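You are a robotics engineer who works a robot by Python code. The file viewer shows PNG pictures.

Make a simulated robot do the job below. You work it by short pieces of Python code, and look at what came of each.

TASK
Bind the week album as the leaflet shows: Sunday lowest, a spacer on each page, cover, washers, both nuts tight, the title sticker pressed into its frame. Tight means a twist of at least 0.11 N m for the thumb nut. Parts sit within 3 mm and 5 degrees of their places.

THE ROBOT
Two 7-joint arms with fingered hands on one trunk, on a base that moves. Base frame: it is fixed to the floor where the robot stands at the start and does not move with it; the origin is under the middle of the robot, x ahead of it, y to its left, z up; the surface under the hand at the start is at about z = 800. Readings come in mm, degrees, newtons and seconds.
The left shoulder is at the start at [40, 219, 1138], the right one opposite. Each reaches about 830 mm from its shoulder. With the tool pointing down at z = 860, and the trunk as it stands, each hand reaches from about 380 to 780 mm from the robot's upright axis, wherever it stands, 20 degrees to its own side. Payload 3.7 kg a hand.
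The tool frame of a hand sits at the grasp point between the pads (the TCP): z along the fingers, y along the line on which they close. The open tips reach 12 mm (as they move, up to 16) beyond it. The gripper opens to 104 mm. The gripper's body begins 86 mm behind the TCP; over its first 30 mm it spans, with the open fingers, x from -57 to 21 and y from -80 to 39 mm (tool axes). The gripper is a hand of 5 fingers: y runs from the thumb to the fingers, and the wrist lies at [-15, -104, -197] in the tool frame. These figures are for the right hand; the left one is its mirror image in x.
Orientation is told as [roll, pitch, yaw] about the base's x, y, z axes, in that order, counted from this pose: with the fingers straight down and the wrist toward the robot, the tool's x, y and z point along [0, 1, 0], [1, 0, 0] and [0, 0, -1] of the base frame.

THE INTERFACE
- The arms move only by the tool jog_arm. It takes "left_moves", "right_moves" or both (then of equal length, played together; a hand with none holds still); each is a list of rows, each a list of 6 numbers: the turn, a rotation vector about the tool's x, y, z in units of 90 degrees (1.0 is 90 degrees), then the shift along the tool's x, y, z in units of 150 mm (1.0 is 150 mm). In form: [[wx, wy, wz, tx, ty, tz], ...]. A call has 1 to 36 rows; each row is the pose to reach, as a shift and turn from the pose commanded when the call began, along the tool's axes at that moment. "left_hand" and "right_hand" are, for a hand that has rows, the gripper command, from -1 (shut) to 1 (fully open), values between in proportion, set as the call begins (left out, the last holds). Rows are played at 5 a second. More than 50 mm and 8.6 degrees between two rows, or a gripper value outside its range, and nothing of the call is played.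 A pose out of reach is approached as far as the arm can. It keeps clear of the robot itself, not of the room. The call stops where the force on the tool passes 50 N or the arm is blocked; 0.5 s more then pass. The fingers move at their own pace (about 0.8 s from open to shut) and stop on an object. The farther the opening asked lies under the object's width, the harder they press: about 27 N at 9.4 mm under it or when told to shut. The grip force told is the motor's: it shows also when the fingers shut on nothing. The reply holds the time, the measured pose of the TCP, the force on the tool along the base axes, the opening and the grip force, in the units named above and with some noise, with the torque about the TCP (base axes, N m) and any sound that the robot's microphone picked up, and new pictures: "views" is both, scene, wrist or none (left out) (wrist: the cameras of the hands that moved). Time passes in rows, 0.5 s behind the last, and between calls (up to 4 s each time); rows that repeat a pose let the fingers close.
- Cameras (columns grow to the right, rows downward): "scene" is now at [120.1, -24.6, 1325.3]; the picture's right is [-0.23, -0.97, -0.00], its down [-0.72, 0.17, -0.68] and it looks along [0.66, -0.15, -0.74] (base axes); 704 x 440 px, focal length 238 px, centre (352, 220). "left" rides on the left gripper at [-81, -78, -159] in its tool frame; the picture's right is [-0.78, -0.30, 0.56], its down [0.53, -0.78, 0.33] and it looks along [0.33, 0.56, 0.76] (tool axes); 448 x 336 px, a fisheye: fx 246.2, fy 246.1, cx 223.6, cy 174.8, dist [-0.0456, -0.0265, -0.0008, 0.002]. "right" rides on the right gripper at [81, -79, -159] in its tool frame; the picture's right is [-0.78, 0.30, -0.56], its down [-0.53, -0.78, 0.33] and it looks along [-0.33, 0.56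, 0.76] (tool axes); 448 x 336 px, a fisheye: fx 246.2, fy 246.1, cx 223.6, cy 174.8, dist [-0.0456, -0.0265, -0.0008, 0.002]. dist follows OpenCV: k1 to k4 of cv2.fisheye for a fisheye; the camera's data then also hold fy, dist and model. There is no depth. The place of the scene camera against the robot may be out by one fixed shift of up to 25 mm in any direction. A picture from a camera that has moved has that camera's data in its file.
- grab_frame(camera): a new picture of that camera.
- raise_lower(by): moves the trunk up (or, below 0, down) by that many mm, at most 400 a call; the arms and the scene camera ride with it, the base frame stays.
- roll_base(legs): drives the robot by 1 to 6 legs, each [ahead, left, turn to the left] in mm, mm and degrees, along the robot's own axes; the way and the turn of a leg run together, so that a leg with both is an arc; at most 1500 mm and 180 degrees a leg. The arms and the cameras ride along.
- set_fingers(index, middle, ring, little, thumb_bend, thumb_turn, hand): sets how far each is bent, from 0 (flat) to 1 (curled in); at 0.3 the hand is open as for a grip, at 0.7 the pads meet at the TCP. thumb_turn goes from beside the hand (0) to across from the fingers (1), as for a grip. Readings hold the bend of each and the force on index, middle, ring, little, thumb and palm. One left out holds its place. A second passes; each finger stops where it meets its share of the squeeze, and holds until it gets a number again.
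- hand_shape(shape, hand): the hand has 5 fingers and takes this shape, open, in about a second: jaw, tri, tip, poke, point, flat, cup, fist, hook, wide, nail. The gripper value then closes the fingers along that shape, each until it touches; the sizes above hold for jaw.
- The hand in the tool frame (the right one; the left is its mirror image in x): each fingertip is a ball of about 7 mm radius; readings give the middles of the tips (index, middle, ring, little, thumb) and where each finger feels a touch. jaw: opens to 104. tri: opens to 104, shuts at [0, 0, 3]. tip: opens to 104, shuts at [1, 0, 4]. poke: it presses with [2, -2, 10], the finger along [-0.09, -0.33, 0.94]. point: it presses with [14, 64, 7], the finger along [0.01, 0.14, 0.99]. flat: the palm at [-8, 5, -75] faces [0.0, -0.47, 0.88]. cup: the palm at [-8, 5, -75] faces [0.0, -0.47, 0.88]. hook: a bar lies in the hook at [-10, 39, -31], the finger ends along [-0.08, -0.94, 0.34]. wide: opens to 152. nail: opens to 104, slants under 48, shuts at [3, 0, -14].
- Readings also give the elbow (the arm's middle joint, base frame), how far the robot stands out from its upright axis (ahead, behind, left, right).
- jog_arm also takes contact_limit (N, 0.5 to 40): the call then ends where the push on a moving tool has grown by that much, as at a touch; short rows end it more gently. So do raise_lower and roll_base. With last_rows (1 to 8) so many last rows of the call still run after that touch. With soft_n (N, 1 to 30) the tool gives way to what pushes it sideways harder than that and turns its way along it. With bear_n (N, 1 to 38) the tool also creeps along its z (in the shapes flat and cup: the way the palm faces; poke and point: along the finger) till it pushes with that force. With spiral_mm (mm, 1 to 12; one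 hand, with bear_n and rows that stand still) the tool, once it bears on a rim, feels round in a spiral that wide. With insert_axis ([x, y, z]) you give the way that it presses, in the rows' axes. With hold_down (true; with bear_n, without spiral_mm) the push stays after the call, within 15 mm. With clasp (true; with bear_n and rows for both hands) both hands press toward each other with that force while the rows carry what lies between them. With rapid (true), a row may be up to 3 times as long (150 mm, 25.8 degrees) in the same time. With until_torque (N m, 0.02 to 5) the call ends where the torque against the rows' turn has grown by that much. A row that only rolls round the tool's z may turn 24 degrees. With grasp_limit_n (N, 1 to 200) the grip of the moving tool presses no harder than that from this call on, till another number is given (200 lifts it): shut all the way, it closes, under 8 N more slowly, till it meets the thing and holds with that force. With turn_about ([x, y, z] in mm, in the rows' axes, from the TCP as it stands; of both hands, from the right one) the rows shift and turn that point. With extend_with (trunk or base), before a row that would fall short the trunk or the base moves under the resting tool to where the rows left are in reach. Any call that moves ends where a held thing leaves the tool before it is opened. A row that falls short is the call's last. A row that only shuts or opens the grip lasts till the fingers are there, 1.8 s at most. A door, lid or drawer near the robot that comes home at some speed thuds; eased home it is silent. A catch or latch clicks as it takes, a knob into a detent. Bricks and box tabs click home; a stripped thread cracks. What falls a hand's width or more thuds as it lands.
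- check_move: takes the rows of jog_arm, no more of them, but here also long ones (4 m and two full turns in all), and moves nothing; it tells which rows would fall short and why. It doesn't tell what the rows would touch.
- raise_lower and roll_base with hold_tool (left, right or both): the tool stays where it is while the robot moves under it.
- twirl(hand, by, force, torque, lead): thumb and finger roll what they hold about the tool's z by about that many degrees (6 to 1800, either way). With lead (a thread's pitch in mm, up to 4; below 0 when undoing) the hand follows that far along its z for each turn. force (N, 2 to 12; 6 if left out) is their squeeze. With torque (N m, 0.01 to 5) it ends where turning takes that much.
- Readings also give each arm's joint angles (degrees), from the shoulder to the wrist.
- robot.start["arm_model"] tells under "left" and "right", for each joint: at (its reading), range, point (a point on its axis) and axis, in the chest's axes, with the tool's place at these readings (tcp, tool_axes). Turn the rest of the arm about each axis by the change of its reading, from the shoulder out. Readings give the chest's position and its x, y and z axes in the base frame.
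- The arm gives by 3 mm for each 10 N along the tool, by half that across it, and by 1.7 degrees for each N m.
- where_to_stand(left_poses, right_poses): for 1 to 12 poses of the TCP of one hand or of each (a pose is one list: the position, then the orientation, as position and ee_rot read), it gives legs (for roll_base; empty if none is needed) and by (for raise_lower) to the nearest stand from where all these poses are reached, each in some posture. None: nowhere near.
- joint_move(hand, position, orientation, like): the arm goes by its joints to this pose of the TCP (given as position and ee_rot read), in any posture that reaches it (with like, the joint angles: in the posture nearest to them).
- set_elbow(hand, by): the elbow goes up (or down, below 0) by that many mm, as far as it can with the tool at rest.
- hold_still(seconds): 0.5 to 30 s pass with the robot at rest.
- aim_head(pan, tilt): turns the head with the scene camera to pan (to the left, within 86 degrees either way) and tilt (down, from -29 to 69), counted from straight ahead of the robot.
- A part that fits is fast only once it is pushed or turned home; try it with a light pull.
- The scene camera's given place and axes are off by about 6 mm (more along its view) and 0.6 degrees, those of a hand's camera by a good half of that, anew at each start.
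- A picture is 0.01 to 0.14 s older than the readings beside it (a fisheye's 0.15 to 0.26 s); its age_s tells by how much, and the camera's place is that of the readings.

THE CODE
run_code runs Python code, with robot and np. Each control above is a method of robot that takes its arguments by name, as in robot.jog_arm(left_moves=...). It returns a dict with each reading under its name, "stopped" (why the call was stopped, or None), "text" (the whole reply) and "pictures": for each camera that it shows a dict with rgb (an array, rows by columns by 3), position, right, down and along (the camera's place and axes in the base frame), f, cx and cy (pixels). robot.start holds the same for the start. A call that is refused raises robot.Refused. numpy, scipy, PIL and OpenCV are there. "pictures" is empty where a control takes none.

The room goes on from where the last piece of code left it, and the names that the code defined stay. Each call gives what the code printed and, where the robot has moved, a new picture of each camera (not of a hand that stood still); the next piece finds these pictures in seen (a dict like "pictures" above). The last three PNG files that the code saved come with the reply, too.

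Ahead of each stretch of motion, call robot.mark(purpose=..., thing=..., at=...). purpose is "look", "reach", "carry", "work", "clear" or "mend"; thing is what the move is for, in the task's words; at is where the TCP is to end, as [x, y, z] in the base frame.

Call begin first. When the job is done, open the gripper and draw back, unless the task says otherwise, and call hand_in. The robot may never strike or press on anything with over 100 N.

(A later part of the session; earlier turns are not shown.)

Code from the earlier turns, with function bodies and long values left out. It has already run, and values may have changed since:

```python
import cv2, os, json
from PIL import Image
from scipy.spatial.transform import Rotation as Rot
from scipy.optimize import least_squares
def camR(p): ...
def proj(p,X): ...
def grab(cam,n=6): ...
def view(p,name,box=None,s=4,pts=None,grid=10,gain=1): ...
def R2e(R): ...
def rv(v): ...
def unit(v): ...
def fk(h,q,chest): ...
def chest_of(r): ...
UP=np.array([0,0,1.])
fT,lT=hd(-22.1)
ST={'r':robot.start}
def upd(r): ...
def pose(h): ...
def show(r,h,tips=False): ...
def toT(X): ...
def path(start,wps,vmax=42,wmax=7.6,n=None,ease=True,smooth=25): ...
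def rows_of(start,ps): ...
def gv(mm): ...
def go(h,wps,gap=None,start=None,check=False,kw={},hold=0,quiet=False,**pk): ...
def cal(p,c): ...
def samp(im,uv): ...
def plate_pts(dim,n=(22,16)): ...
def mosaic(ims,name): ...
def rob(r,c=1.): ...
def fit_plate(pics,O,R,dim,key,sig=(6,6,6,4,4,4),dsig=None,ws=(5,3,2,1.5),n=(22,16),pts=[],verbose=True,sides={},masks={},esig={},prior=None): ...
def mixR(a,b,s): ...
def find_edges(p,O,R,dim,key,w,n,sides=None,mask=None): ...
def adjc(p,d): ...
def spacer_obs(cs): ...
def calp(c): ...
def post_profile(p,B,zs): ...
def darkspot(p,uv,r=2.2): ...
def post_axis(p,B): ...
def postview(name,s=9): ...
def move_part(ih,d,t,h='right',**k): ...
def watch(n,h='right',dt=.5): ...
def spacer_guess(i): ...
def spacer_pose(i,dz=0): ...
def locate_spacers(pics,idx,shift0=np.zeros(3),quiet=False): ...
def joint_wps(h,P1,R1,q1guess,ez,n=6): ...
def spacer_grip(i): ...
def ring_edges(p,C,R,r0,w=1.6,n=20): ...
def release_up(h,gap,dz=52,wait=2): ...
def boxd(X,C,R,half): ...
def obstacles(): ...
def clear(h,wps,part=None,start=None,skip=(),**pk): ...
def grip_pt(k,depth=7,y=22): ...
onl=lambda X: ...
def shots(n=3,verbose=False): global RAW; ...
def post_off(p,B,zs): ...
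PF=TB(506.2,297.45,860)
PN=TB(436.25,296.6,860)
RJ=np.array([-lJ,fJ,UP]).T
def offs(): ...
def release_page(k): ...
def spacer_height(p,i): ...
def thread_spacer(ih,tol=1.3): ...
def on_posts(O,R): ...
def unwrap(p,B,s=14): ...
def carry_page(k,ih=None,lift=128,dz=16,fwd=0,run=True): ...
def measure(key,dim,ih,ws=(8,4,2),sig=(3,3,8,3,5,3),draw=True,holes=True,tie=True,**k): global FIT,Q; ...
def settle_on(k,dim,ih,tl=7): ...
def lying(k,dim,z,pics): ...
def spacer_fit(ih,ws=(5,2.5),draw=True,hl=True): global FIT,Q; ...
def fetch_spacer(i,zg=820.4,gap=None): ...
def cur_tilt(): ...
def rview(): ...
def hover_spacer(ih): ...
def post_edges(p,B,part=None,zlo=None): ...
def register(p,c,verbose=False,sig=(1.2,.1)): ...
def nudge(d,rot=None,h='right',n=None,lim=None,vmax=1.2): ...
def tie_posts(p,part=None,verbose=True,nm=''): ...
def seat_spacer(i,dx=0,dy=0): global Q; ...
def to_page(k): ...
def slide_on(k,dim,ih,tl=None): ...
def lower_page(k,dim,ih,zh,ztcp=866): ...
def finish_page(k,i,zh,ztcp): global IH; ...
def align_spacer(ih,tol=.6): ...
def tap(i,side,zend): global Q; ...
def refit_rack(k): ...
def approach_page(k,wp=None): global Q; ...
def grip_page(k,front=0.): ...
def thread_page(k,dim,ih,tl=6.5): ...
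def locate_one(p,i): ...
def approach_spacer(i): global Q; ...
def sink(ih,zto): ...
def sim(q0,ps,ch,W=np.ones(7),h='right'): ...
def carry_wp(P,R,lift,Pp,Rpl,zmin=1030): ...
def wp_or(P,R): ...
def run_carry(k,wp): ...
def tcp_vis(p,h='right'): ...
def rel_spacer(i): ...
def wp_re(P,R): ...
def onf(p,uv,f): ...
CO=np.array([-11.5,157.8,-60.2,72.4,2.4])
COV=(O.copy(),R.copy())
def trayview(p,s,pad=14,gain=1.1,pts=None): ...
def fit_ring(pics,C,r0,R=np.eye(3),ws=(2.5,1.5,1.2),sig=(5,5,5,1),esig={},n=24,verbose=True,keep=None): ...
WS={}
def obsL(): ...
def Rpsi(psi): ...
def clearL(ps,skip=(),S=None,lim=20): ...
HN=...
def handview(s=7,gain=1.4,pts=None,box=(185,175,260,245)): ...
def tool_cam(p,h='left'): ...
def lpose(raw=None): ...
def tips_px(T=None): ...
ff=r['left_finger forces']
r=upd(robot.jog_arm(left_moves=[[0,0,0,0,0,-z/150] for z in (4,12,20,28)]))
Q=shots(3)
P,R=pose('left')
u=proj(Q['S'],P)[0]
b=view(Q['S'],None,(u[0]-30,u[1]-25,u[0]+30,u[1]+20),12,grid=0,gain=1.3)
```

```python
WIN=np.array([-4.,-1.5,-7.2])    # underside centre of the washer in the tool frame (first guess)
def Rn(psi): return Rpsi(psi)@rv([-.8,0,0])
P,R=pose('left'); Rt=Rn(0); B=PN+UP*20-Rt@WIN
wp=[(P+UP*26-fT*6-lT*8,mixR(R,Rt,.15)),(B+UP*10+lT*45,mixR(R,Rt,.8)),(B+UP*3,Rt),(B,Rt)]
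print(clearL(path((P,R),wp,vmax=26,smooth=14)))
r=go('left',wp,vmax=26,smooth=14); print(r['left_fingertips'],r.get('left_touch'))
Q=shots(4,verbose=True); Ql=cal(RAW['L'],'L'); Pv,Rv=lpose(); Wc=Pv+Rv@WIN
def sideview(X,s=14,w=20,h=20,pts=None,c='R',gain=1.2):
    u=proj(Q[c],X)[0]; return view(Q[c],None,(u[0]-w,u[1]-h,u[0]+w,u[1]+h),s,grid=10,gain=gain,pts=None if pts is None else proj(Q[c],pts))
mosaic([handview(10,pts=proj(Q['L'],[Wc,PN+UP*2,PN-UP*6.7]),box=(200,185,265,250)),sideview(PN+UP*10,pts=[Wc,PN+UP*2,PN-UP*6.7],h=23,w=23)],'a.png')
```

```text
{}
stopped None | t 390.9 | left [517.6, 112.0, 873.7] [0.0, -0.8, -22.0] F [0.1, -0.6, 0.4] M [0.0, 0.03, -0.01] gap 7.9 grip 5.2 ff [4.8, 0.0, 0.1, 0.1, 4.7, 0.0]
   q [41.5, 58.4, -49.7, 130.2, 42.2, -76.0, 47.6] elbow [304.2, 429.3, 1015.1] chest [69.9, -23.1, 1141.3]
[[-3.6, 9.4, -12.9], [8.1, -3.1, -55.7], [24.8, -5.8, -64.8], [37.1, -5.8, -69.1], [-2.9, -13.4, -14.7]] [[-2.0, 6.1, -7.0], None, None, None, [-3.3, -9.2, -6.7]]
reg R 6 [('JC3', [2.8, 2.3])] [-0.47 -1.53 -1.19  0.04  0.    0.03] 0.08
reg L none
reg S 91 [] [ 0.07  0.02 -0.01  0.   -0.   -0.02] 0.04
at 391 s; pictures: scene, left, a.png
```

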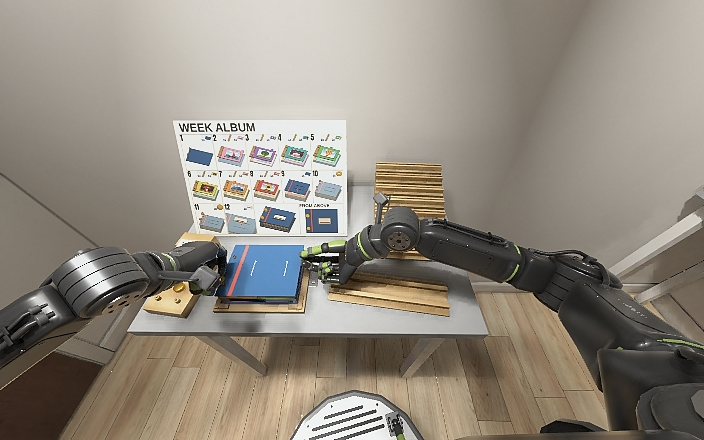

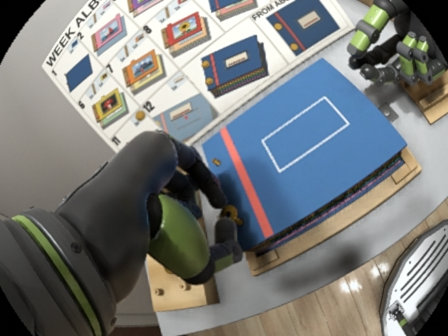

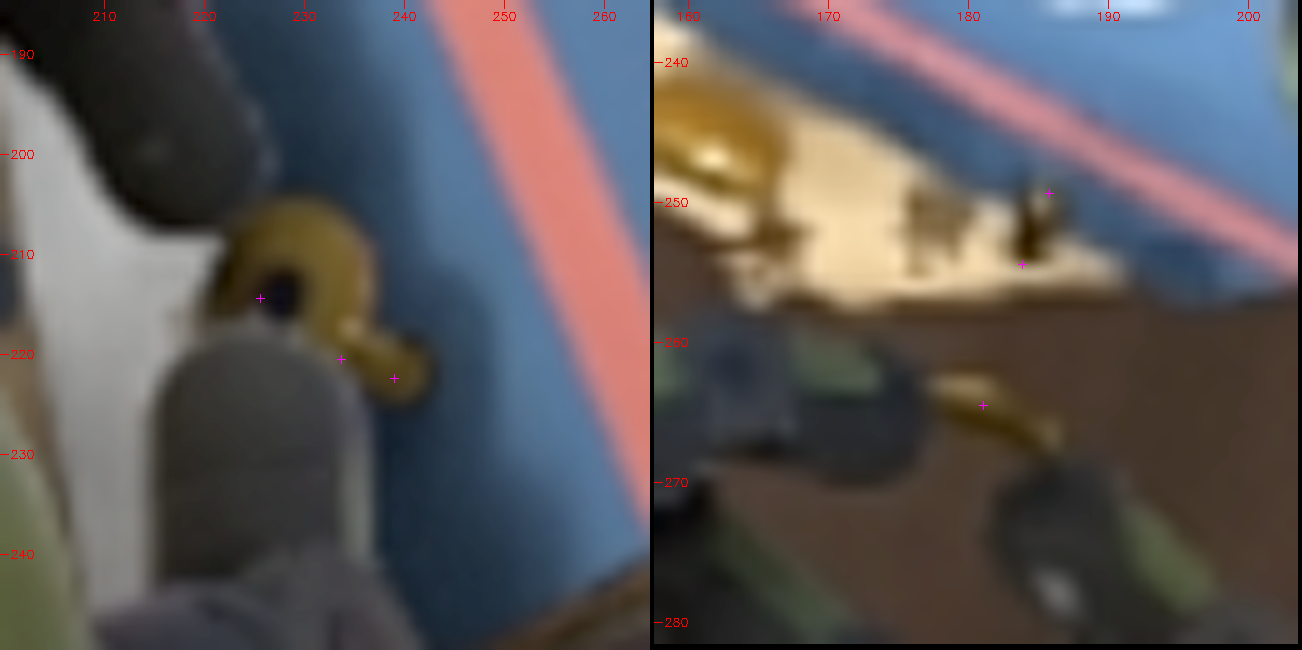

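```python
def brass(c): c=np.asarray(c,float); return (c[...,0]*.6+c[...,1]*.4-c[...,2])/(c.sum(-1)+15)
def cyl_sil(p,C,Rw,r,h,n=36,inner=False):
    """silhouette points of a short cylinder (C = underside centre): local points, pixels, outward normals"""
    a=np.linspace(0,2*np.pi,n,endpoint=False); d=np.c_[np.cos(a),np.sin(a),0*a]; v=Rw.T@(p['position']-C)
    face=(d@v>0); top=(~face if v[2]>0 else face); top=~top if inner else top
    A=d*r+np.outer(top,[0,0,h]); u=proj(p,A@Rw.T+C); t=proj(p,(A+np.c_[-d[:,1],d[:,0],0*a]*.1)@Rw.T+C)-u; t/=np.linalg.norm(t,axis=1)[:,None]
    nn=np.c_[t[:,1],-t[:,0]]; c=proj(p,np.outer(top,[0,0,h])@Rw.T+C); nn*=np.sign(((u-c)*nn).sum(1))[:,None]
    return d,top,u,(-nn if inner else nn)
def edge_at(p,u,nn,w,din=1.6,dout=1.8,bin_=.2,bout=.17):
    im=p['rgb'].astype(np.float32); ts=np.arange(-w-din-.5,w+dout+.51,.25); c=samp(im,u+ts[:,None]*nn); y=c[:,0]*.6+c[:,1]*.4-c[:,2]; b=brass(c)
    g=np.r_[0,0,y[:-4]-y[4:],0,0]*(np.abs(ts)<=w); j=int(g.argmax()); i0=max(0,j-int(din*4)); i1=min(len(ts)-1,j+int(dout*4))
    if g[j]<7 or b[i0]<bin_ or b[i1]>bout or abs(ts[j])>=w: return None
    al=np.clip((y[i0:i1+1]-y[i1])/(y[i0]-y[i1]),0,1); return u+nn*(ts[i0]-.125+.25*al.sum())
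def occl(p,X,balls):
    """is the point hidden by (or right beside) one of the balls"""
    d=X-p['position']; L=np.linalg.norm(d); d=d/L
    for B,r in balls:
        t=(B-p['position'])@d
        if t<L+2 and np.linalg.norm(p['position']+d*t-B)<r: return True
    return False
def tipballs(r=7.6):
    Pv,Rv=lpose(); T=np.array(ST['r']['left_fingertips']); out=[]
    for i,s in ((0,1),(4,-1)): out+=[(Pv+Rv@(T[i]+[0,s*k,-.25*k]),r) for k in (0,5,10,15,20)]
    return out
def fit_cyl(pics,C,Rw,r,h,rin=None,sig=(3,3,3,12,4,.15),ws=(3,1.8,1.3),esig={},excl=None,verbose=True,balls=None,**ek):
    C0,R0_,v=np.array(C,float),Rw,np.zeros(6); sig=np.array(sig,float); balls=tipballs() if balls is None else balls
    Rt=lpose()[1]; get=lambda v:(C0+Rt@(v[:3]*sig[:3]),Rot.from_rotvec(np.radians(Rt[:,1]*v[3]*sig[3]+Rt[:,0]*v[4]*sig[4])).as_matrix()@R0_,v[5]*sig[5])
    for w in ws:
        C,Rw,dr=get(v); E=[]
        for k,p in pics.items():
            for inner in ([False,True] if rin and k=='L' else [False]):
                rr=rin if inner else r+dr; d,top,u,nn=cyl_sil(p,C,Rw,rr,h,n=16 if inner else 40,inner=inner)
                for i in range(len(d)):
                    if occl(p,C+Rw@(d[i]*rr+[0,0,h*top[i]]),balls) or (excl and excl(k,u[i])): continue
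                    e=edge_at(p,u[i],nn[i],min(w,1.8) if inner else w,din=1.1 if k=='R' else 1.6,**ek)
                    if e is not None: E.append((k,d[i],top[i],inner,e,nn[i]))
        def er(v):
            C,Rw,dr=get(v); return np.array([(proj(pics[k],C+Rw@(d*(rin if inn else r+dr)+[0,0,h*t]))[0]-e)@nn for k,d,t,inn,e,nn in E])
        s_=np.array([esig.get(e[0],.4) for e in E]); v=least_squares(lambda v:np.r_[rob(er(v)/s_,1.5),v],v).x
    C,Rw,dr=get(v); Pv,Rv=lpose()
    if verbose: print('in tool',Rv.T@(C-Pv),'normal in tool',Rv.T@Rw[:,2],'tilt %.1f'%np.degrees(np.arccos(Rw[2,2])),'r %.2f'%(r+dr),{k:(sum(e[0]==k for e in E),round(float(np.std(er(v)[[e[0]==k for e in E]])),2)) for k in pics if any(e[0]==k for e in E)})
    return C,Rw,E
def draw_cyl(k,p,C,Rw,r,h,E,rin=None,w=26,s=12,post=None,gain=1.3):
    u=proj(p,C)[0]; box=(int(u[0]-w),int(u[1]-w),int(u[0]+w),int(u[1]+w)); im=view(p,None,box,s,grid=10,gain=gain); f=lambda q:(int(round((q[0]-box[0]+.5)*s-.5)),int(round((q[1]-box[1]+.5)*s-.5)))
    for q in cyl_sil(p,C,Rw,r,h,60)[2]: cv2.circle(im,f(q),1,(0,255,255),-1)
    if rin:
        for q in cyl_sil(p,C,Rw,rin,h,24,True)[2]: cv2.circle(im,f(q),1,(0,255,255),-1)
    for e in E:
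        if e[0]==k: cv2.circle(im,f(e[4]),3,(255,0,0),1)
    if post is not None:
        for q in cyl_sil(p,post-UP*6.7,np.eye(3),2.45,8.2,24)[2]: cv2.circle(im,f(q),1,(255,0,255),-1)
    return im
pics=dict(L=Ql,R=Q['R']); Pv,Rv=lpose()
C,Rw,E=fit_cyl(pics,Pv+Rv@[-5.5,-1,-7.2],Rot.from_rotvec(np.radians(-10)*Rv[:,1]).as_matrix(),8,1.6,rin=3)
print('vs post (right,far,up)',RJ.T@(C-PN))
mosaic([draw_cyl('L',Ql,C,Rw,8,1.6,E,3,post=PN),draw_cyl('R',Q['R'],C,Rw,8,1.6,E,w=19,s=16,post=PN)],'a.png')
```

```text
in tool [-5.8  -3.06 -6.95] normal in tool [-0.01  0.07 -1.  ] tilt 3.0 r 8.09 {'L': (22, 0.15), 'R': (5, 0.17)}
vs post (right,far,up) [ 5.11 -1.79 18.91]
at 391 s; pictures: a.png
```

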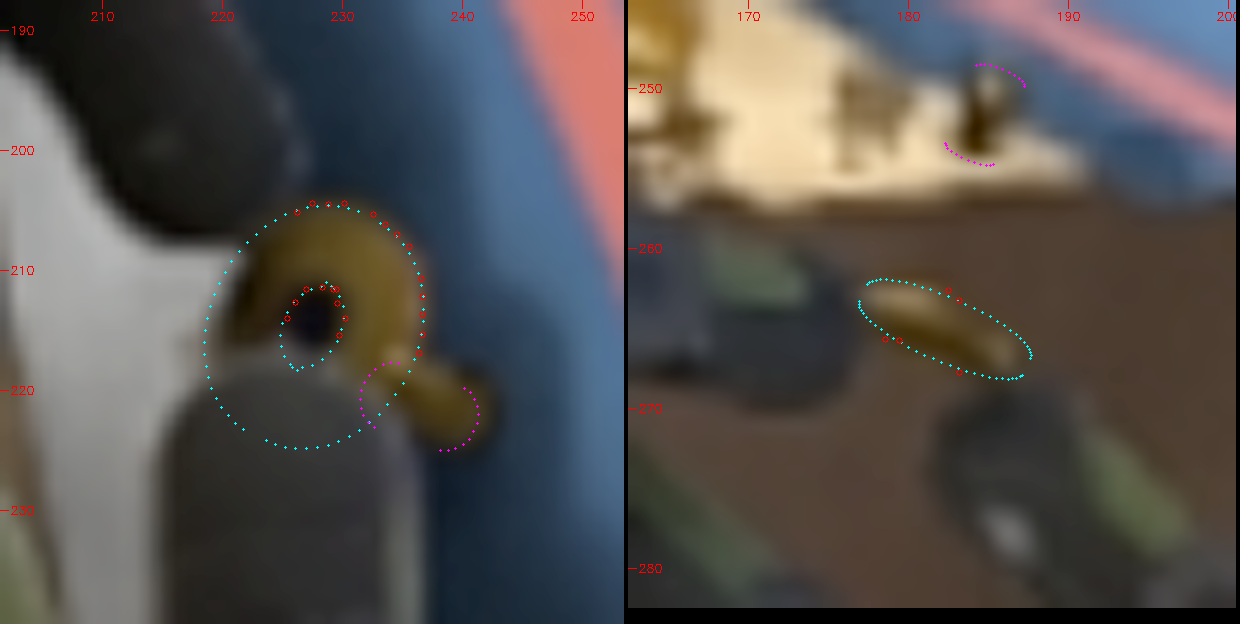

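```python
def inL(C,Rw): Pv,Rv=lpose(); return Rv.T@(C-Pv),Rv.T@Rw
def outL(ih): Pv,Rv=lpose(); return Pv+Rv@ih[0],Rv@ih[1]
def look():
    global Q,Ql
    Q=shots(4); Ql=cal(RAW['L'],'L'); return dict(L=Ql,R=Q['R'])
def washer_look(ih,post,excl=None,ws=(2,1.5,1.2),sig=(1,1,1,6,3,.1)):
    pics=look(); C,Rw=outL(ih); print('by kinematics vs post',RJ.T@(C-post))
    C,Rw,E=fit_cyl(pics,C,Rw,8,1.6,rin=3,sig=sig,ws=ws,excl=excl); print('vs post (right,far,up)',RJ.T@(C-post))
    mosaic([draw_cyl('L',Ql,C,Rw,8,1.6,E,3,post=post),draw_cyl('R',Q['R'],C,Rw,8,1.6,E,w=19,s=16,post=post)],'a.png'); return inL(C,Rw),RJ.T@(C-post)
WI=inL(C,Rw); e=RJ.T@(C-PN)
r=nudge([[-e[0],-e[1],-8],[-e[0],-e[1],5-e[2]]],h='left',vmax=3.5); print(r.get('left_touch'))
WI2,e=washer_look(WI,PN)
```

```text
stopped None | t 392.2 | left [520.9, 115.7, 858.3] [0.0, -0.6, -22.1] F [0.7, 0.2, -0.1] M [0.02, 0.0, 0.01] gap 7.9 grip 4.9 ff [4.8, 0.1, 0.1, 0.1, 4.7, 0.1]
   q [39.8, 58.9, -50.2, 128.8, 41.0, -73.3, 46.9] elbow [298.4, 430.5, 1011.3] chest [69.9, -23.1, 1141.3]
[[-1.7, 6.2, -7.2], None, None, None, [-3.1, -8.7, -7.4]]
by kinematics vs post [-0.77 -1.24  6.83]
in tool [-5.82 -3.02 -7.07] normal in tool [ 0.02  0.06 -1.  ] tilt 3.1 r 8.03 {'L': (19, 0.13)}
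vs post (right,far,up) [-0.75 -1.2   6.95]
at 392 s; pictures: scene, left, a.png
```

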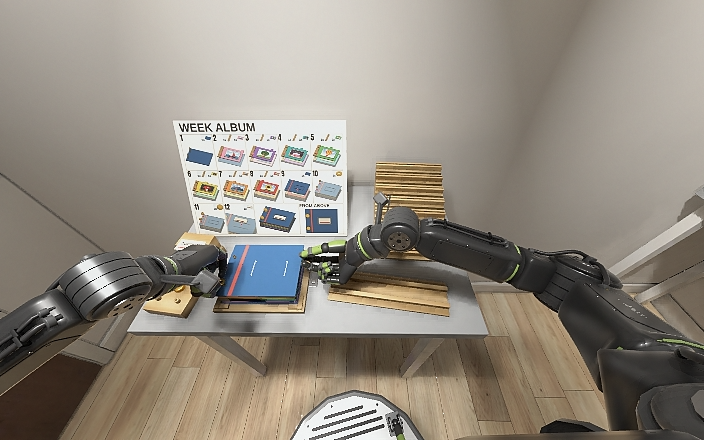

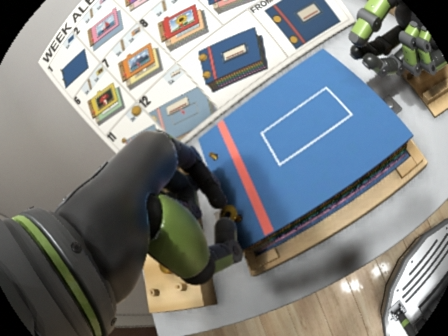

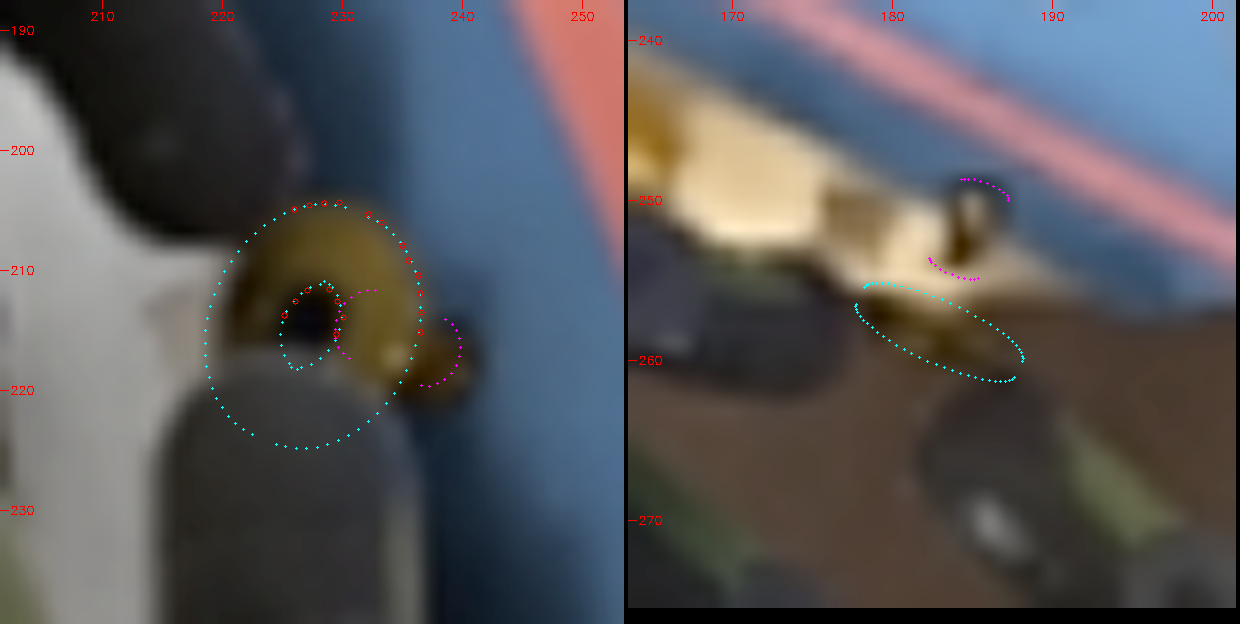

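```python
def postzoom(p,X,w=11,s=24,gain=1.8):
    u=proj(p,X-UP*3)[0]; box=(int(u[0]-w),int(u[1]-w),int(u[0]+w),int(u[1]+w)); im=view(p,None,box,s,grid=5,gain=gain); f=lambda q:(int(round((q[0]-box[0]+.5)*s-.5)),int(round((q[1]-box[1]+.5)*s-.5)))
    for q in cyl_sil(p,X-UP*6.7,np.eye(3),2.45,8.2,24)[2]: cv2.circle(im,f(q),2,(255,0,255),-1)
    return im
Ql=cal(grab('left',10),'L')
mosaic([postzoom(Ql,PN),postzoom(Ql,PF)],'a.png')
O,R_,d,E_=fit_plate(dict(L=Ql),*COV,CO,'co',sig=(2,2,.01,.01,.01,.3),ws=(3,1.5),sides=dict(L=(0,1,2))); print('cover seen shifted by',RJ.T@(O-COV[0]))
Qr=register(cal(grab('right',10),'R'),'R'); mosaic([postzoom(Qr,PN,gain=1.3),postzoom(Qr,PF,gain=1.3)],'b.png')
```

```text
fit co  L:21(0.4),16(0.0),18(0.2),-
cover seen shifted by [-0.63 -1.16  0.01]
at 392 s; pictures: a.png, b.png
```

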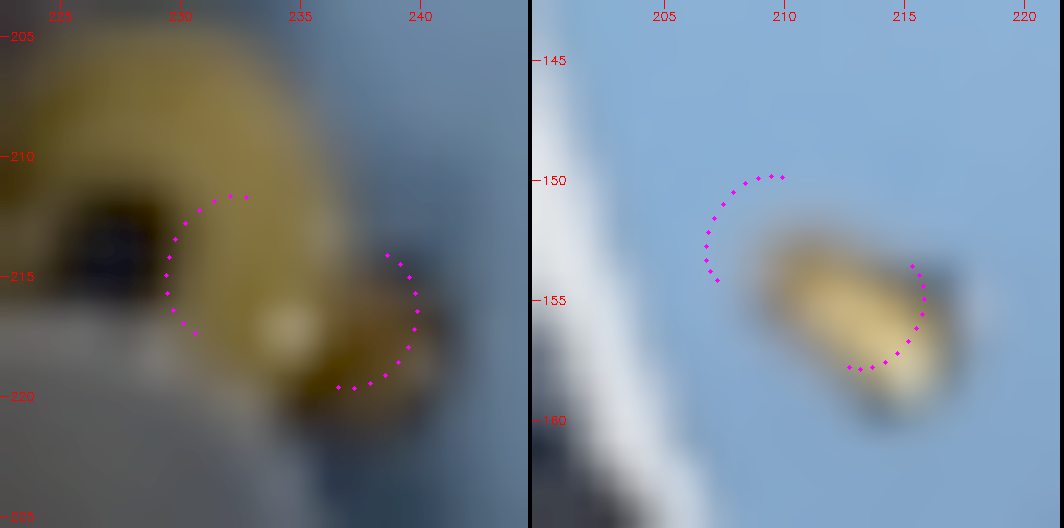

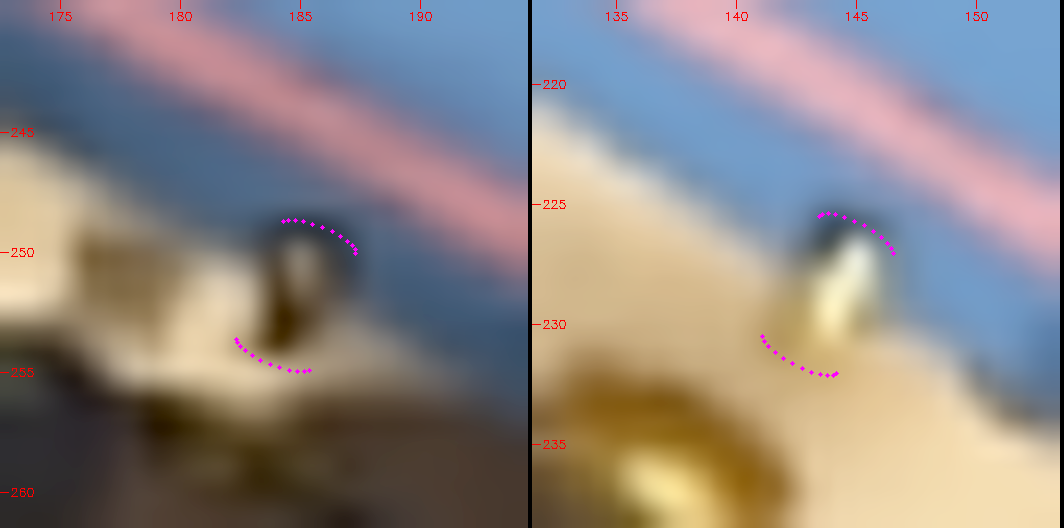

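```python
def edge_any(p,u,nn,w,din=1.4,dout=1.4,gmin=9):
    im=p['rgb'].astype(np.float32); ts=np.arange(-w-din-.5,w+dout+.51,.25); c=samp(im,u+ts[:,None]*nn)
    g=np.r_[0,0,np.linalg.norm(c[4:]-c[:-4],axis=1),0,0]/(1+(ts/(1.5*w))**2); g0=g*(np.abs(ts)<=w); j=int(g0.argmax())
    if g0[j]<gmin or g[j]<g[j-1] or g[j]<g[j+1]: return None
    i0=max(0,j-int(din*4)); i1=min(len(ts)-1,j+int(dout*4)); d=c[i1]-c[i0]
    al=np.clip((c[i0:i1+1]-c[i0])@d/(d@d+1e-6),0,1); return u+nn*(ts[i0]-.125+.25*(1-al).sum())
def reg_album(p,posts,balls=(),verbose=True,sides=(0,1,2),rot=.12,skipball=True):
    """move the camera so that the cover's outline and the visible posts sit where they are known to be"""
    v=np.zeros(9); sg=np.array([1.5,1.5,1.5,rot,rot,rot,.3,.3,.15]); O,Rc_=COV; A=plate_pts(CO,(22,16))[0]
    cam=lambda v:adjc(p,v[:6]*sg[:6]); pl=lambda v:(O+RJ@np.r_[v[6:8]*sg[6:8],0],Rc_@rv([0,0,v[8]*sg[8]]))
    for w in (3.5,1.8,1.3):
        q=cam(v); E=find_edges(q,*pl(v),CO,'co',w,(22,16),sides); PE=[]
        for X in posts:
            a=unit(proj(q,X+UP)[0]-proj(q,X)[0]); nn=np.array([a[1],-a[0]]); s=unit(np.cross(UP,X-q['position']))
            if (proj(q,X+s)[0]-proj(q,X)[0])@nn<0: s=-s
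            for z in np.arange(-5.5,-.4,1):
                e=[edge_any(q,proj(q,X+UP*z+s*k*2.45)[0],nn*k,min(w,2.2)) if not occl(q,X+UP*z+s*k*2.45,balls) else None for k in (1,-1)]
                if e[0] is not None and e[1] is not None: PE.append((X+UP*z,(e[0]+e[1])/2,nn))
        def er(v):
            q=cam(v); O_,R_=pl(v); a=A[[x[0] for x in E]]-np.outer([x[3] for x in E],[0,0,CO[4]])
            return ((proj(q,a@R_.T+O_)-np.array([x[1] for x in E]))*np.array([x[2] for x in E])).sum(1),np.array([(proj(q,X)[0]-e)@nn for X,e,nn in PE])
        def res(v): a,b=er(v); return np.r_[rob(a/.8,max(1,w/1.5)),rob(b/.4,max(1,w/1.5)),v]
        v=least_squares(res,v).x
    q=cam(v); a,b=er(v)
    if verbose: print('reg: cam shift',RJ.T@(q['position']-p['position']),'rot',v[3:6]*rot,'cover',v[6:]*sg[6:],len(a),a.std().round(2),len(b),b.round(1))
    return q
Qg=reg_album(Ql,[PF])
mosaic([postzoom(Qg,PN),postzoom(Qg,PF)],'b.png')
_edge_at=edge_at
def edge_at(p,u,nn,w,din=1.4,**k): return edge_any(p,u,nn,w,din=min(din,1.4),dout=1.2)
pb=proj(Qg,PN-UP*6)[0]
C,Rw=outL(WI); C=C+Qg['position']-Ql['position']
C,Rw,E=fit_cyl(dict(L=Qg),C,Rot.from_rotvec(np.radians(-8)*lpose()[1][:,1]).as_matrix(),8,1.6,rin=3,sig=(2,2,.3,10,3,.1),ws=(2.2,1.5,1.2),excl=lambda k,u:np.linalg.norm(u-pb)<5)
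print('vs post',RJ.T@(C-PN))
mosaic([draw_cyl('L',Qg,C,Rw,8,1.6,E,3,post=PN,w=18,s=17,gain=1.7),draw_cyl('R',Qr,C,Rw,8,1.6,E,w=13,s=23,post=PN,gain=1.8)],'a.png')
```

```text
reg: cam shift [0.17 0.7  0.99] rot [-0.   -0.03 -0.02] cover [-0.03 -0.04 -0.05] 56 0.15 6 [ 0.7  0.1  0.1 -0.  -0.1 -0.2]
in tool [-5.97 -2.02 -7.9 ] normal in tool [ 0.11  0.03 -0.99] tilt 6.6 r 7.94 {'L': (29, 0.39)}
vs post [-0.59 -0.22  7.79]
at 392 s; pictures: b.png, a.png
```

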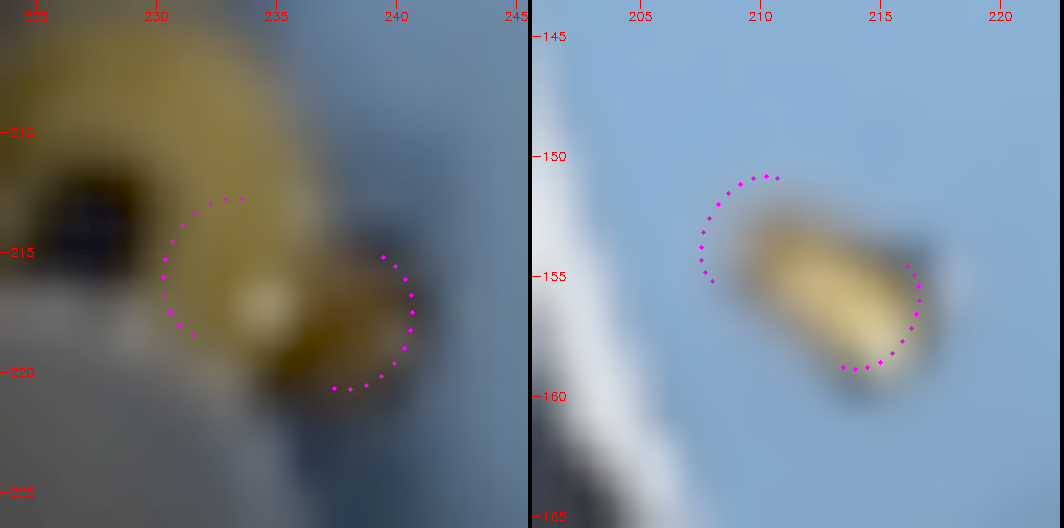

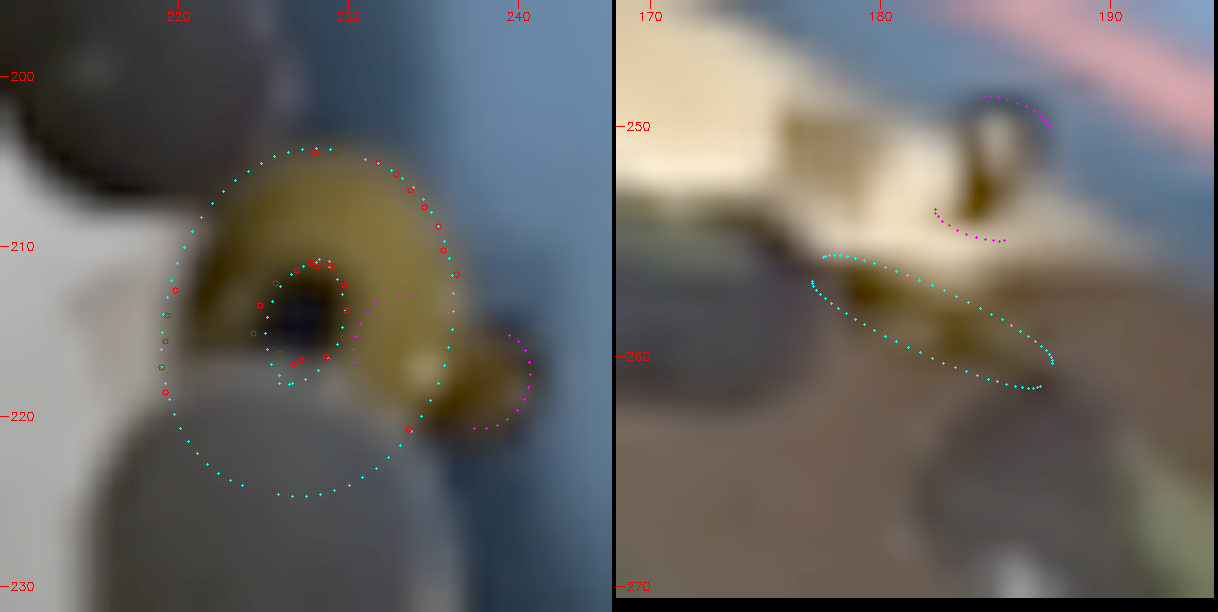

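```python
def in_cam(p,C,Rw): return camR(p).T@(C-p['position']),camR(p).T@Rw
def out_cam(p,ic): return p['position']+camR(p)@ic[0],camR(p)@ic[1]
WC=in_cam(Qg,C,Rw)
def washer_look(ic,post,others,sig=(.7,.7,.3,6,3,.05),refit=True):
    global Qg,Qr,Ql
    RAW['L']=grab('left',6); Ql=cal(RAW['L'],'L'); Qr=register(cal(grab('right',6),'R'),'R'); Qg=reg_album(Ql,others,balls=tipballs())
    C,Rw=out_cam(Qg,ic); print('as last held vs post',RJ.T@(C-post)); pb=proj(Qg,post-UP*6)[0]; E=[]
    if refit:
        C,Rw,E=fit_cyl(dict(L=Qg),C,Rw,8,1.6,rin=3,sig=sig,ws=(1.8,1.2),excl=lambda k,u:np.linalg.norm(u-pb)<5); print('refit vs post (right,far,up)',RJ.T@(C-post))
    mosaic([draw_cyl('L',Qg,C,Rw,8,1.6,E,3,post=post,w=18,s=17,gain=1.7),draw_cyl('R',Qr,C,Rw,8,1.6,E,w=13,s=23,post=post,gain=1.6)],'a.png'); return in_cam(Qg,C,Rw),RJ.T@(C-post)
r=nudge([[.5,.2,-2],[.5,.2,-4.6]],h='left',vmax=1.6); print(r.get('left_touch'))
_,e=washer_look(WC,PN,[PF])
```

```text
stopped None | t 393.1 | left [521.7, 114.1, 853.7] [0.0, -0.6, -22.1] F [0.4, -0.8, 0.6] M [0.0, -0.01, 0.03] gap 7.9 grip 4.9 ff [4.9, 0.0, 0.0, 0.0, 4.9, 0.0]
   q [39.2, 58.6, -50.5, 128.4, 40.1, -72.8, 47.0] elbow [296.2, 428.3, 1011.1] chest [69.8, -23.1, 1141.3]
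[[-1.1, 5.3, -7.1], None, None, None, [-3.0, -9.2, -7.2]]
reg: cam shift [ 0.27 -1.12  1.38] rot [-0.04  0.02 -0.03] cover [-0.19 -0.05 -0.03] 56 0.27 6 [ 0.4  0.2  0.3  0.3 -0.3 -0.4]
as last held vs post [-0.41 -0.04  2.14]
in tool [-6.16 -4.11 -8.18] normal in tool [ 0.07  0.01 -1.  ] tilt 4.2 r 7.98 {'L': (23, 0.38)}
refit vs post (right,far,up) [-0.39 -0.15  2.1 ]
at 393 s; pictures: scene, left, a.png
```

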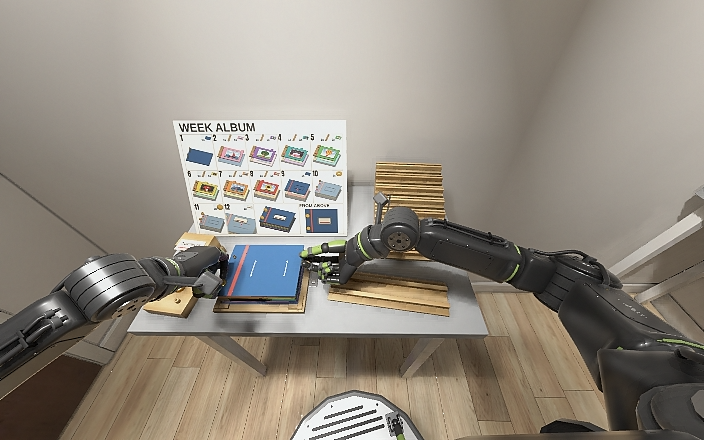

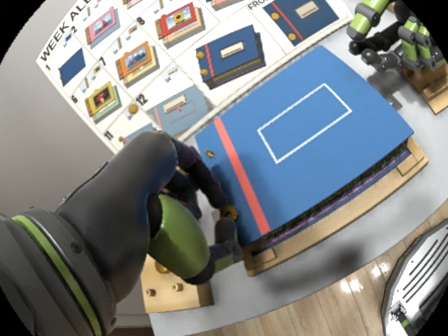

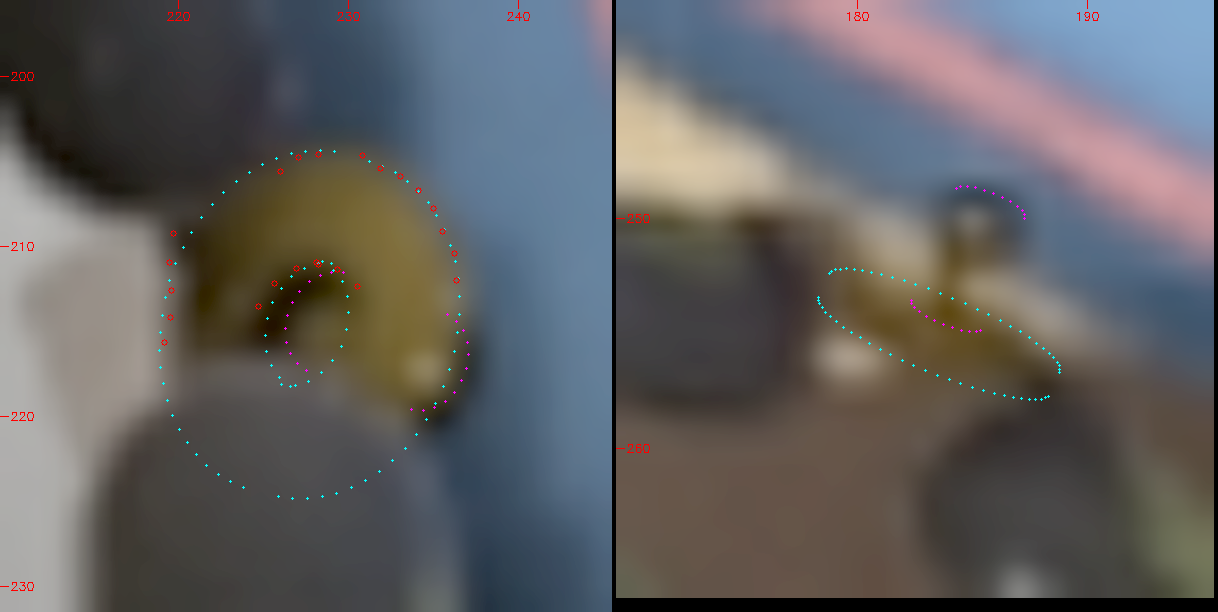

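```python
r=nudge([[.5,-.05,-.5],[.5,-.05,-4]],h='left',vmax=1.0,lim=2); print(r.get('left_touch'),r['left_fingertips'])
_,e=washer_look(WC,PN,[PF],refit=False)
```

```text
stopped None | t 394.4 | left [521.8, 115.1, 849.2] [0.0, -0.6, -22.1] F [-1.0, 1.0, 1.4] M [-0.01, 0.01, -0.03] gap 7.5 grip 4.9 ff [4.9, 0.0, 0.0, 0.1, 5.4, 0.0]
   q [38.8, 58.4, -50.8, 128.2, 39.4, -72.5, 47.1] elbow [293.7, 429.5, 1008.1] chest [69.8, -23.1, 1141.3]
[[-1.4, 5.8, -7.5], None, None, None, [-2.9, -8.8, -7.6]] [[-3.6, 9.4, -12.9], [8.1, -3.1, -55.7], [24.8, -5.8, -64.8], [37.1, -5.8, -69.1], [-2.9, -13.4, -14.7]]
reg: cam shift [0.55 0.57 0.  ] rot [-0.03  0.02 -0.03] cover [-0.06 -0.04 -0.06] 55 0.29 6 [ 0.7  0.3  0.5 -0.2 -0.1 -0.3]
as last held vs post [ 0.24 -0.06 -2.67]
at 395 s; pictures: scene, left, a.png
```

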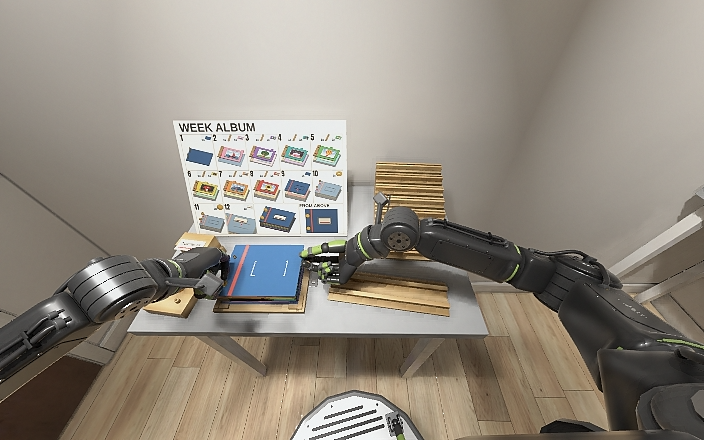

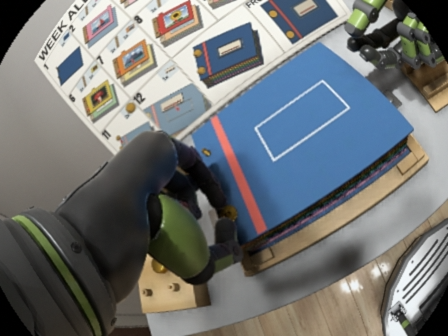

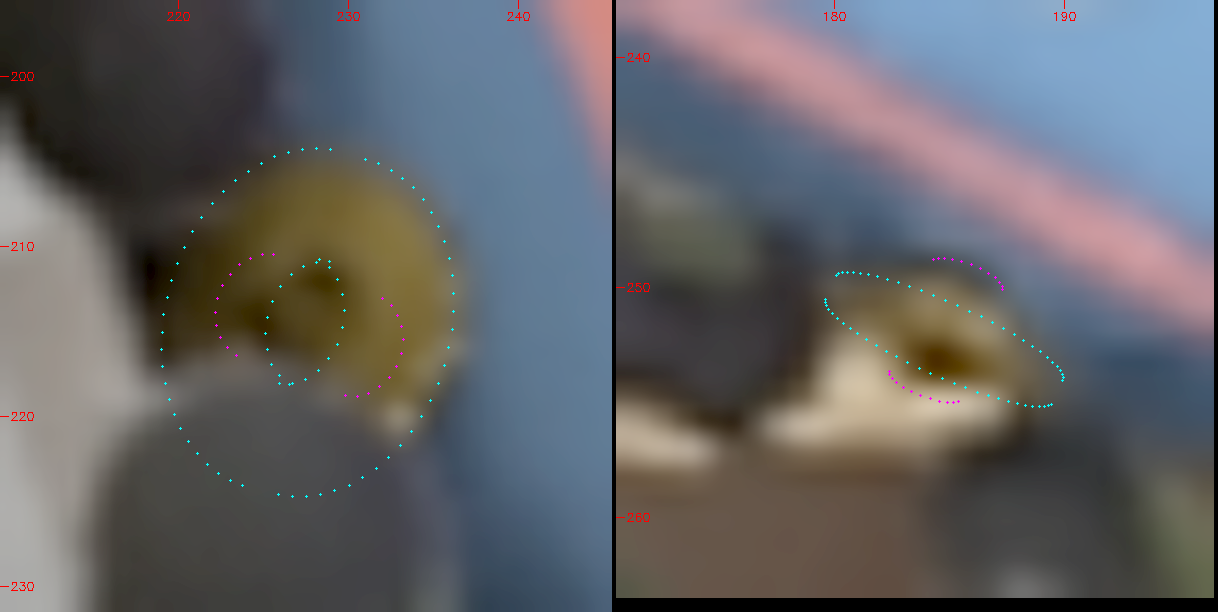

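```python
r=nudge([[0,0,-3.2]],h='left',vmax=1.6,lim=2.5)
WR=WS['washR'][0]
for psi in list(range(-150,-105,10))+list(range(45,100,7)):
    Rw=Rn(psi); print(psi,clearL([(np.r_[(WR-Rw@[-3.4,-.5,0])[:2],817.6],Rw)]))
ch=chest_of(ST['r']); q0=np.array(ST['r']['left_joint angles']); P,R=pose('left')
for psi in (60,70,80,-125,-135):
    X=np.r_[WR[:2],818]; wp=[(P+UP*30,R),((P+X)/2*[1,1,0]+[0,0,890],Rn(psi*.55)),(X+UP*45,Rn(psi)),(X,Rn(psi))]; ps=path((P,R),wp)
    o=sim(q0,ps,ch,h='left'); print(psi,len(ps),o[-1][0].round(),toT(o[-1][1]).round(),np.linalg.norm(fk('left',o[-1][0],ch)[0]-X).round(1))
```

```text
stopped None | t 395.5 | left [523.1, 115.1, 847.2] [0.0, -0.6, -22.1] F [-0.7, 0.5, -0.7] M [-0.01, 0.01, -0.03] gap 7.5 grip 5.0 ff [4.8, 0.0, 0.0, 0.0, 5.6, 0.0]
   q [38.4, 58.4, -50.9, 127.9, 39.0, -72.0, 47.0] elbow [296.6, 429.1, 1011.9] chest [69.7, -23.1, 1141.3]
-150 {'block': (3.1, 0, 23), 'sticker': (-6.3, 0, 23), 'album': (12.6, 0, 16), 'nutF': (15.6, 0, 22)}
-140 {'block': (7.9, 0, 23), 'sticker': (-3.0, 0, 23), 'album': (13.0, 0, 16), 'nutF': (8.6, 0, 22)}
-130 {'block': (9.1, 0, 14), 'sticker': (2.6, 0, 23), 'album': (14.9, 0, 16), 'nutF': (2.2, 0, 22)}
-120 {'block': (2.5, 0, 14), 'sticker': (9.5, 0, 23), 'album': (17.0, 0, 12), 'nutF': (-2.4, 0, 22)}
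-110 {'block': (-0.6, 0, 14), 'sticker': (7.5, 0, 14), 'album': (19.4, 0, 12), 'nutF': (-3.5, 0, 22)}
45 {'block': (3.8, 0, 3), 'sticker': (-1.4, 0, 3), 'nutF': (8.0, 0, 1), 'nutN': (8.1, 0, 10)}
52 {'block': (8.1, 0, 3), 'sticker': (0.5, 0, 3), 'nutF': (4.1, 0, 1), 'nutN': (8.1, 0, 10)}
59 {'block': (12.8, 0, 3), 'sticker': (4.1, 0, 3), 'nutF': (0.9, 0, 1), 'nutN': (7.7, 0, 6)}
66 {'jig': (19.6, 0, 22), 'block': (17.9, 0, 3), 'sticker': (8.6, 0, 3), 'nutF': (-1.1, 0, 1), 'nutN': (7.5, 0, 6)}
73 {'jig': (18.2, 0, 22), 'sticker': (13.6, 0, 3), 'nutF': (-1.8, 0, 1), 'nutN': (7.7, 0, 6)}
80 {'jig': (17.3, 0, 22), 'sticker': (18.2, 0, 4), 'nutF': (-1.2, 0, 1), 'nutN': (7.3, 0, 7)}
87 {'jig': (16.8, 0, 22), 'nutF': (0.8, 0, 1), 'nutN': (6.2, 0, 7)}
94 {'jig': (16.8, 0, 22), 'nutF': (3.9, 0, 1), 'nutN': (5.6, 0, 7)}
60 12 [  41.   43.  -52.  112.   19. -105.   90.] [170. 468. 965.] 0.0
70 13 [  42.   40.  -52.  108.   18. -111.   97.] [185. 456. 960.] 0.0
80 14 [  48.   39.  -59.  105.   24. -115.  109.] [205. 456. 977.] 2.7
-125 20 [  63.   36.  -59.   57.   97. -109. -118.] [ 252.  452. 1028.] 0.0
-135 22 [  65.   33.  -63.   54.   95. -113. -127.] [ 264.  443. 1033.] 0.0
at 396 s; pictures: scene, left
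```

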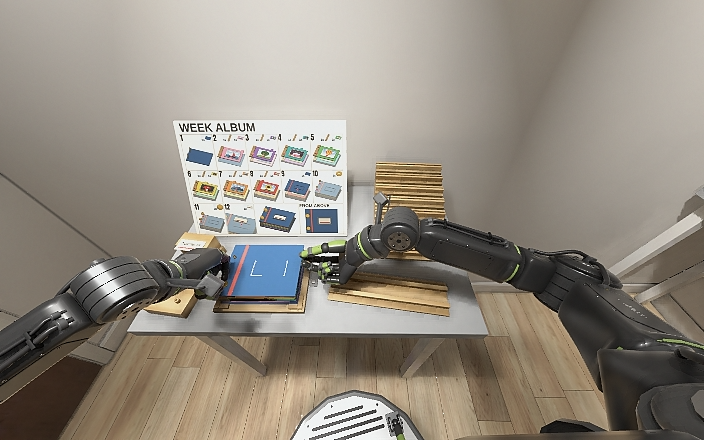

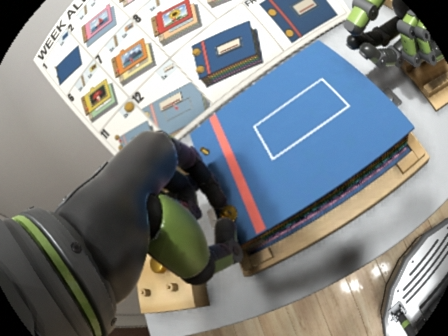

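```python
HN17=HN.copy(); HN17[0,1]-=4.5; HN17[1,1]-=3.5; HN17[2,1]-=2.5; HN17[3,1]-=2; HN17[21,1]+=4; HN17[22,1]+=3
P,R=pose('left'); Rw=Rn(61); G=np.r_[(WR-Rw@[-4.,-.8,0])[:2],817.8]; print(clearL([(G,Rw)],S=HN17))
A=G+UP*26-fT*2
wp=[(P+UP*24,R),((P+A)/2*[1,1,0]+[0,0,884]-fT*8,mixR(R,Rw,.55)),(A+UP*20-fT*3,mixR(R,Rw,.92)),(A,Rw)]
ps=[(P,R)]*2+path((P,R),wp,vmax=26,smooth=10); print(clearL(ps[4:],S=HN17))
robot.mark(purpose='clear',thing='first washer',at=[float(x) for x in P+UP*24])
r=upd(robot.jog_arm(left_moves=rows_of((P,R),[(P,R)]*2+[(P+UP*6,R),(P+UP*17,R)]),left_hand=gv(17))); show(r,'left',True)
RAW['L']=grab('left',4); Ql=cal(RAW['L'],'L'); Qr=register(cal(grab('right',4),'R'),'R'); Qg=reg_album(Ql,[PF],balls=tipballs())
C=PN-UP*6.7
mosaic([draw_cyl('L',Qg,C,np.eye(3),8,1.6,[],None,post=PN,w=24,s=13,gain=1.5),draw_cyl('R',Qr,C,np.eye(3),8,1.6,[],w=15,s=20,post=PN,gain=1.3)],'a.png')
```

```text
{'block': (15.4, 0, 3), 'sticker': (6.2, 0, 3), 'nutF': (2.3, 0, 1), 'nutN': (7.2, 0, 6)}
{'sticker': (13.6, 8, 2)}
stopped None | t 397.4 | left [522.7, 116.1, 863.1] [0.0, -0.6, -22.1] F [-0.1, -1.2, -0.4] M [0.03, -0.01, 0.0] gap 18.0 grip 0.1 ff [0.0, 0.1, 0.0, 0.0, 0.1, 0.0]
   q [41.4, 59.3, -51.1, 129.1, 41.7, -73.6, 47.4] elbow [299.8, 431.3, 1018.5] chest [69.3, -25.8, 1139.7]
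   tips [[-2.7, 15.8, -14.4], [8.5, -4.5, -46.6], [25.4, -7.5, -56.3], [36.1, -8.8, -62.0], [-2.9, -16.8, -14.4]] bend [0.72, 0.93, 0.95, 0.96, 0.5, 1.0]
reg: cam shift [ 0.71  0.31 -1.5 ] rot [-0.05  0.04  0.02] cover [-0.09 -0.04 -0.01] 57 0.16 6 [ 0.4  0.1  0.1  0.1 -0.3 -0.3]
at 397 s; pictures: scene, left, a.png
```

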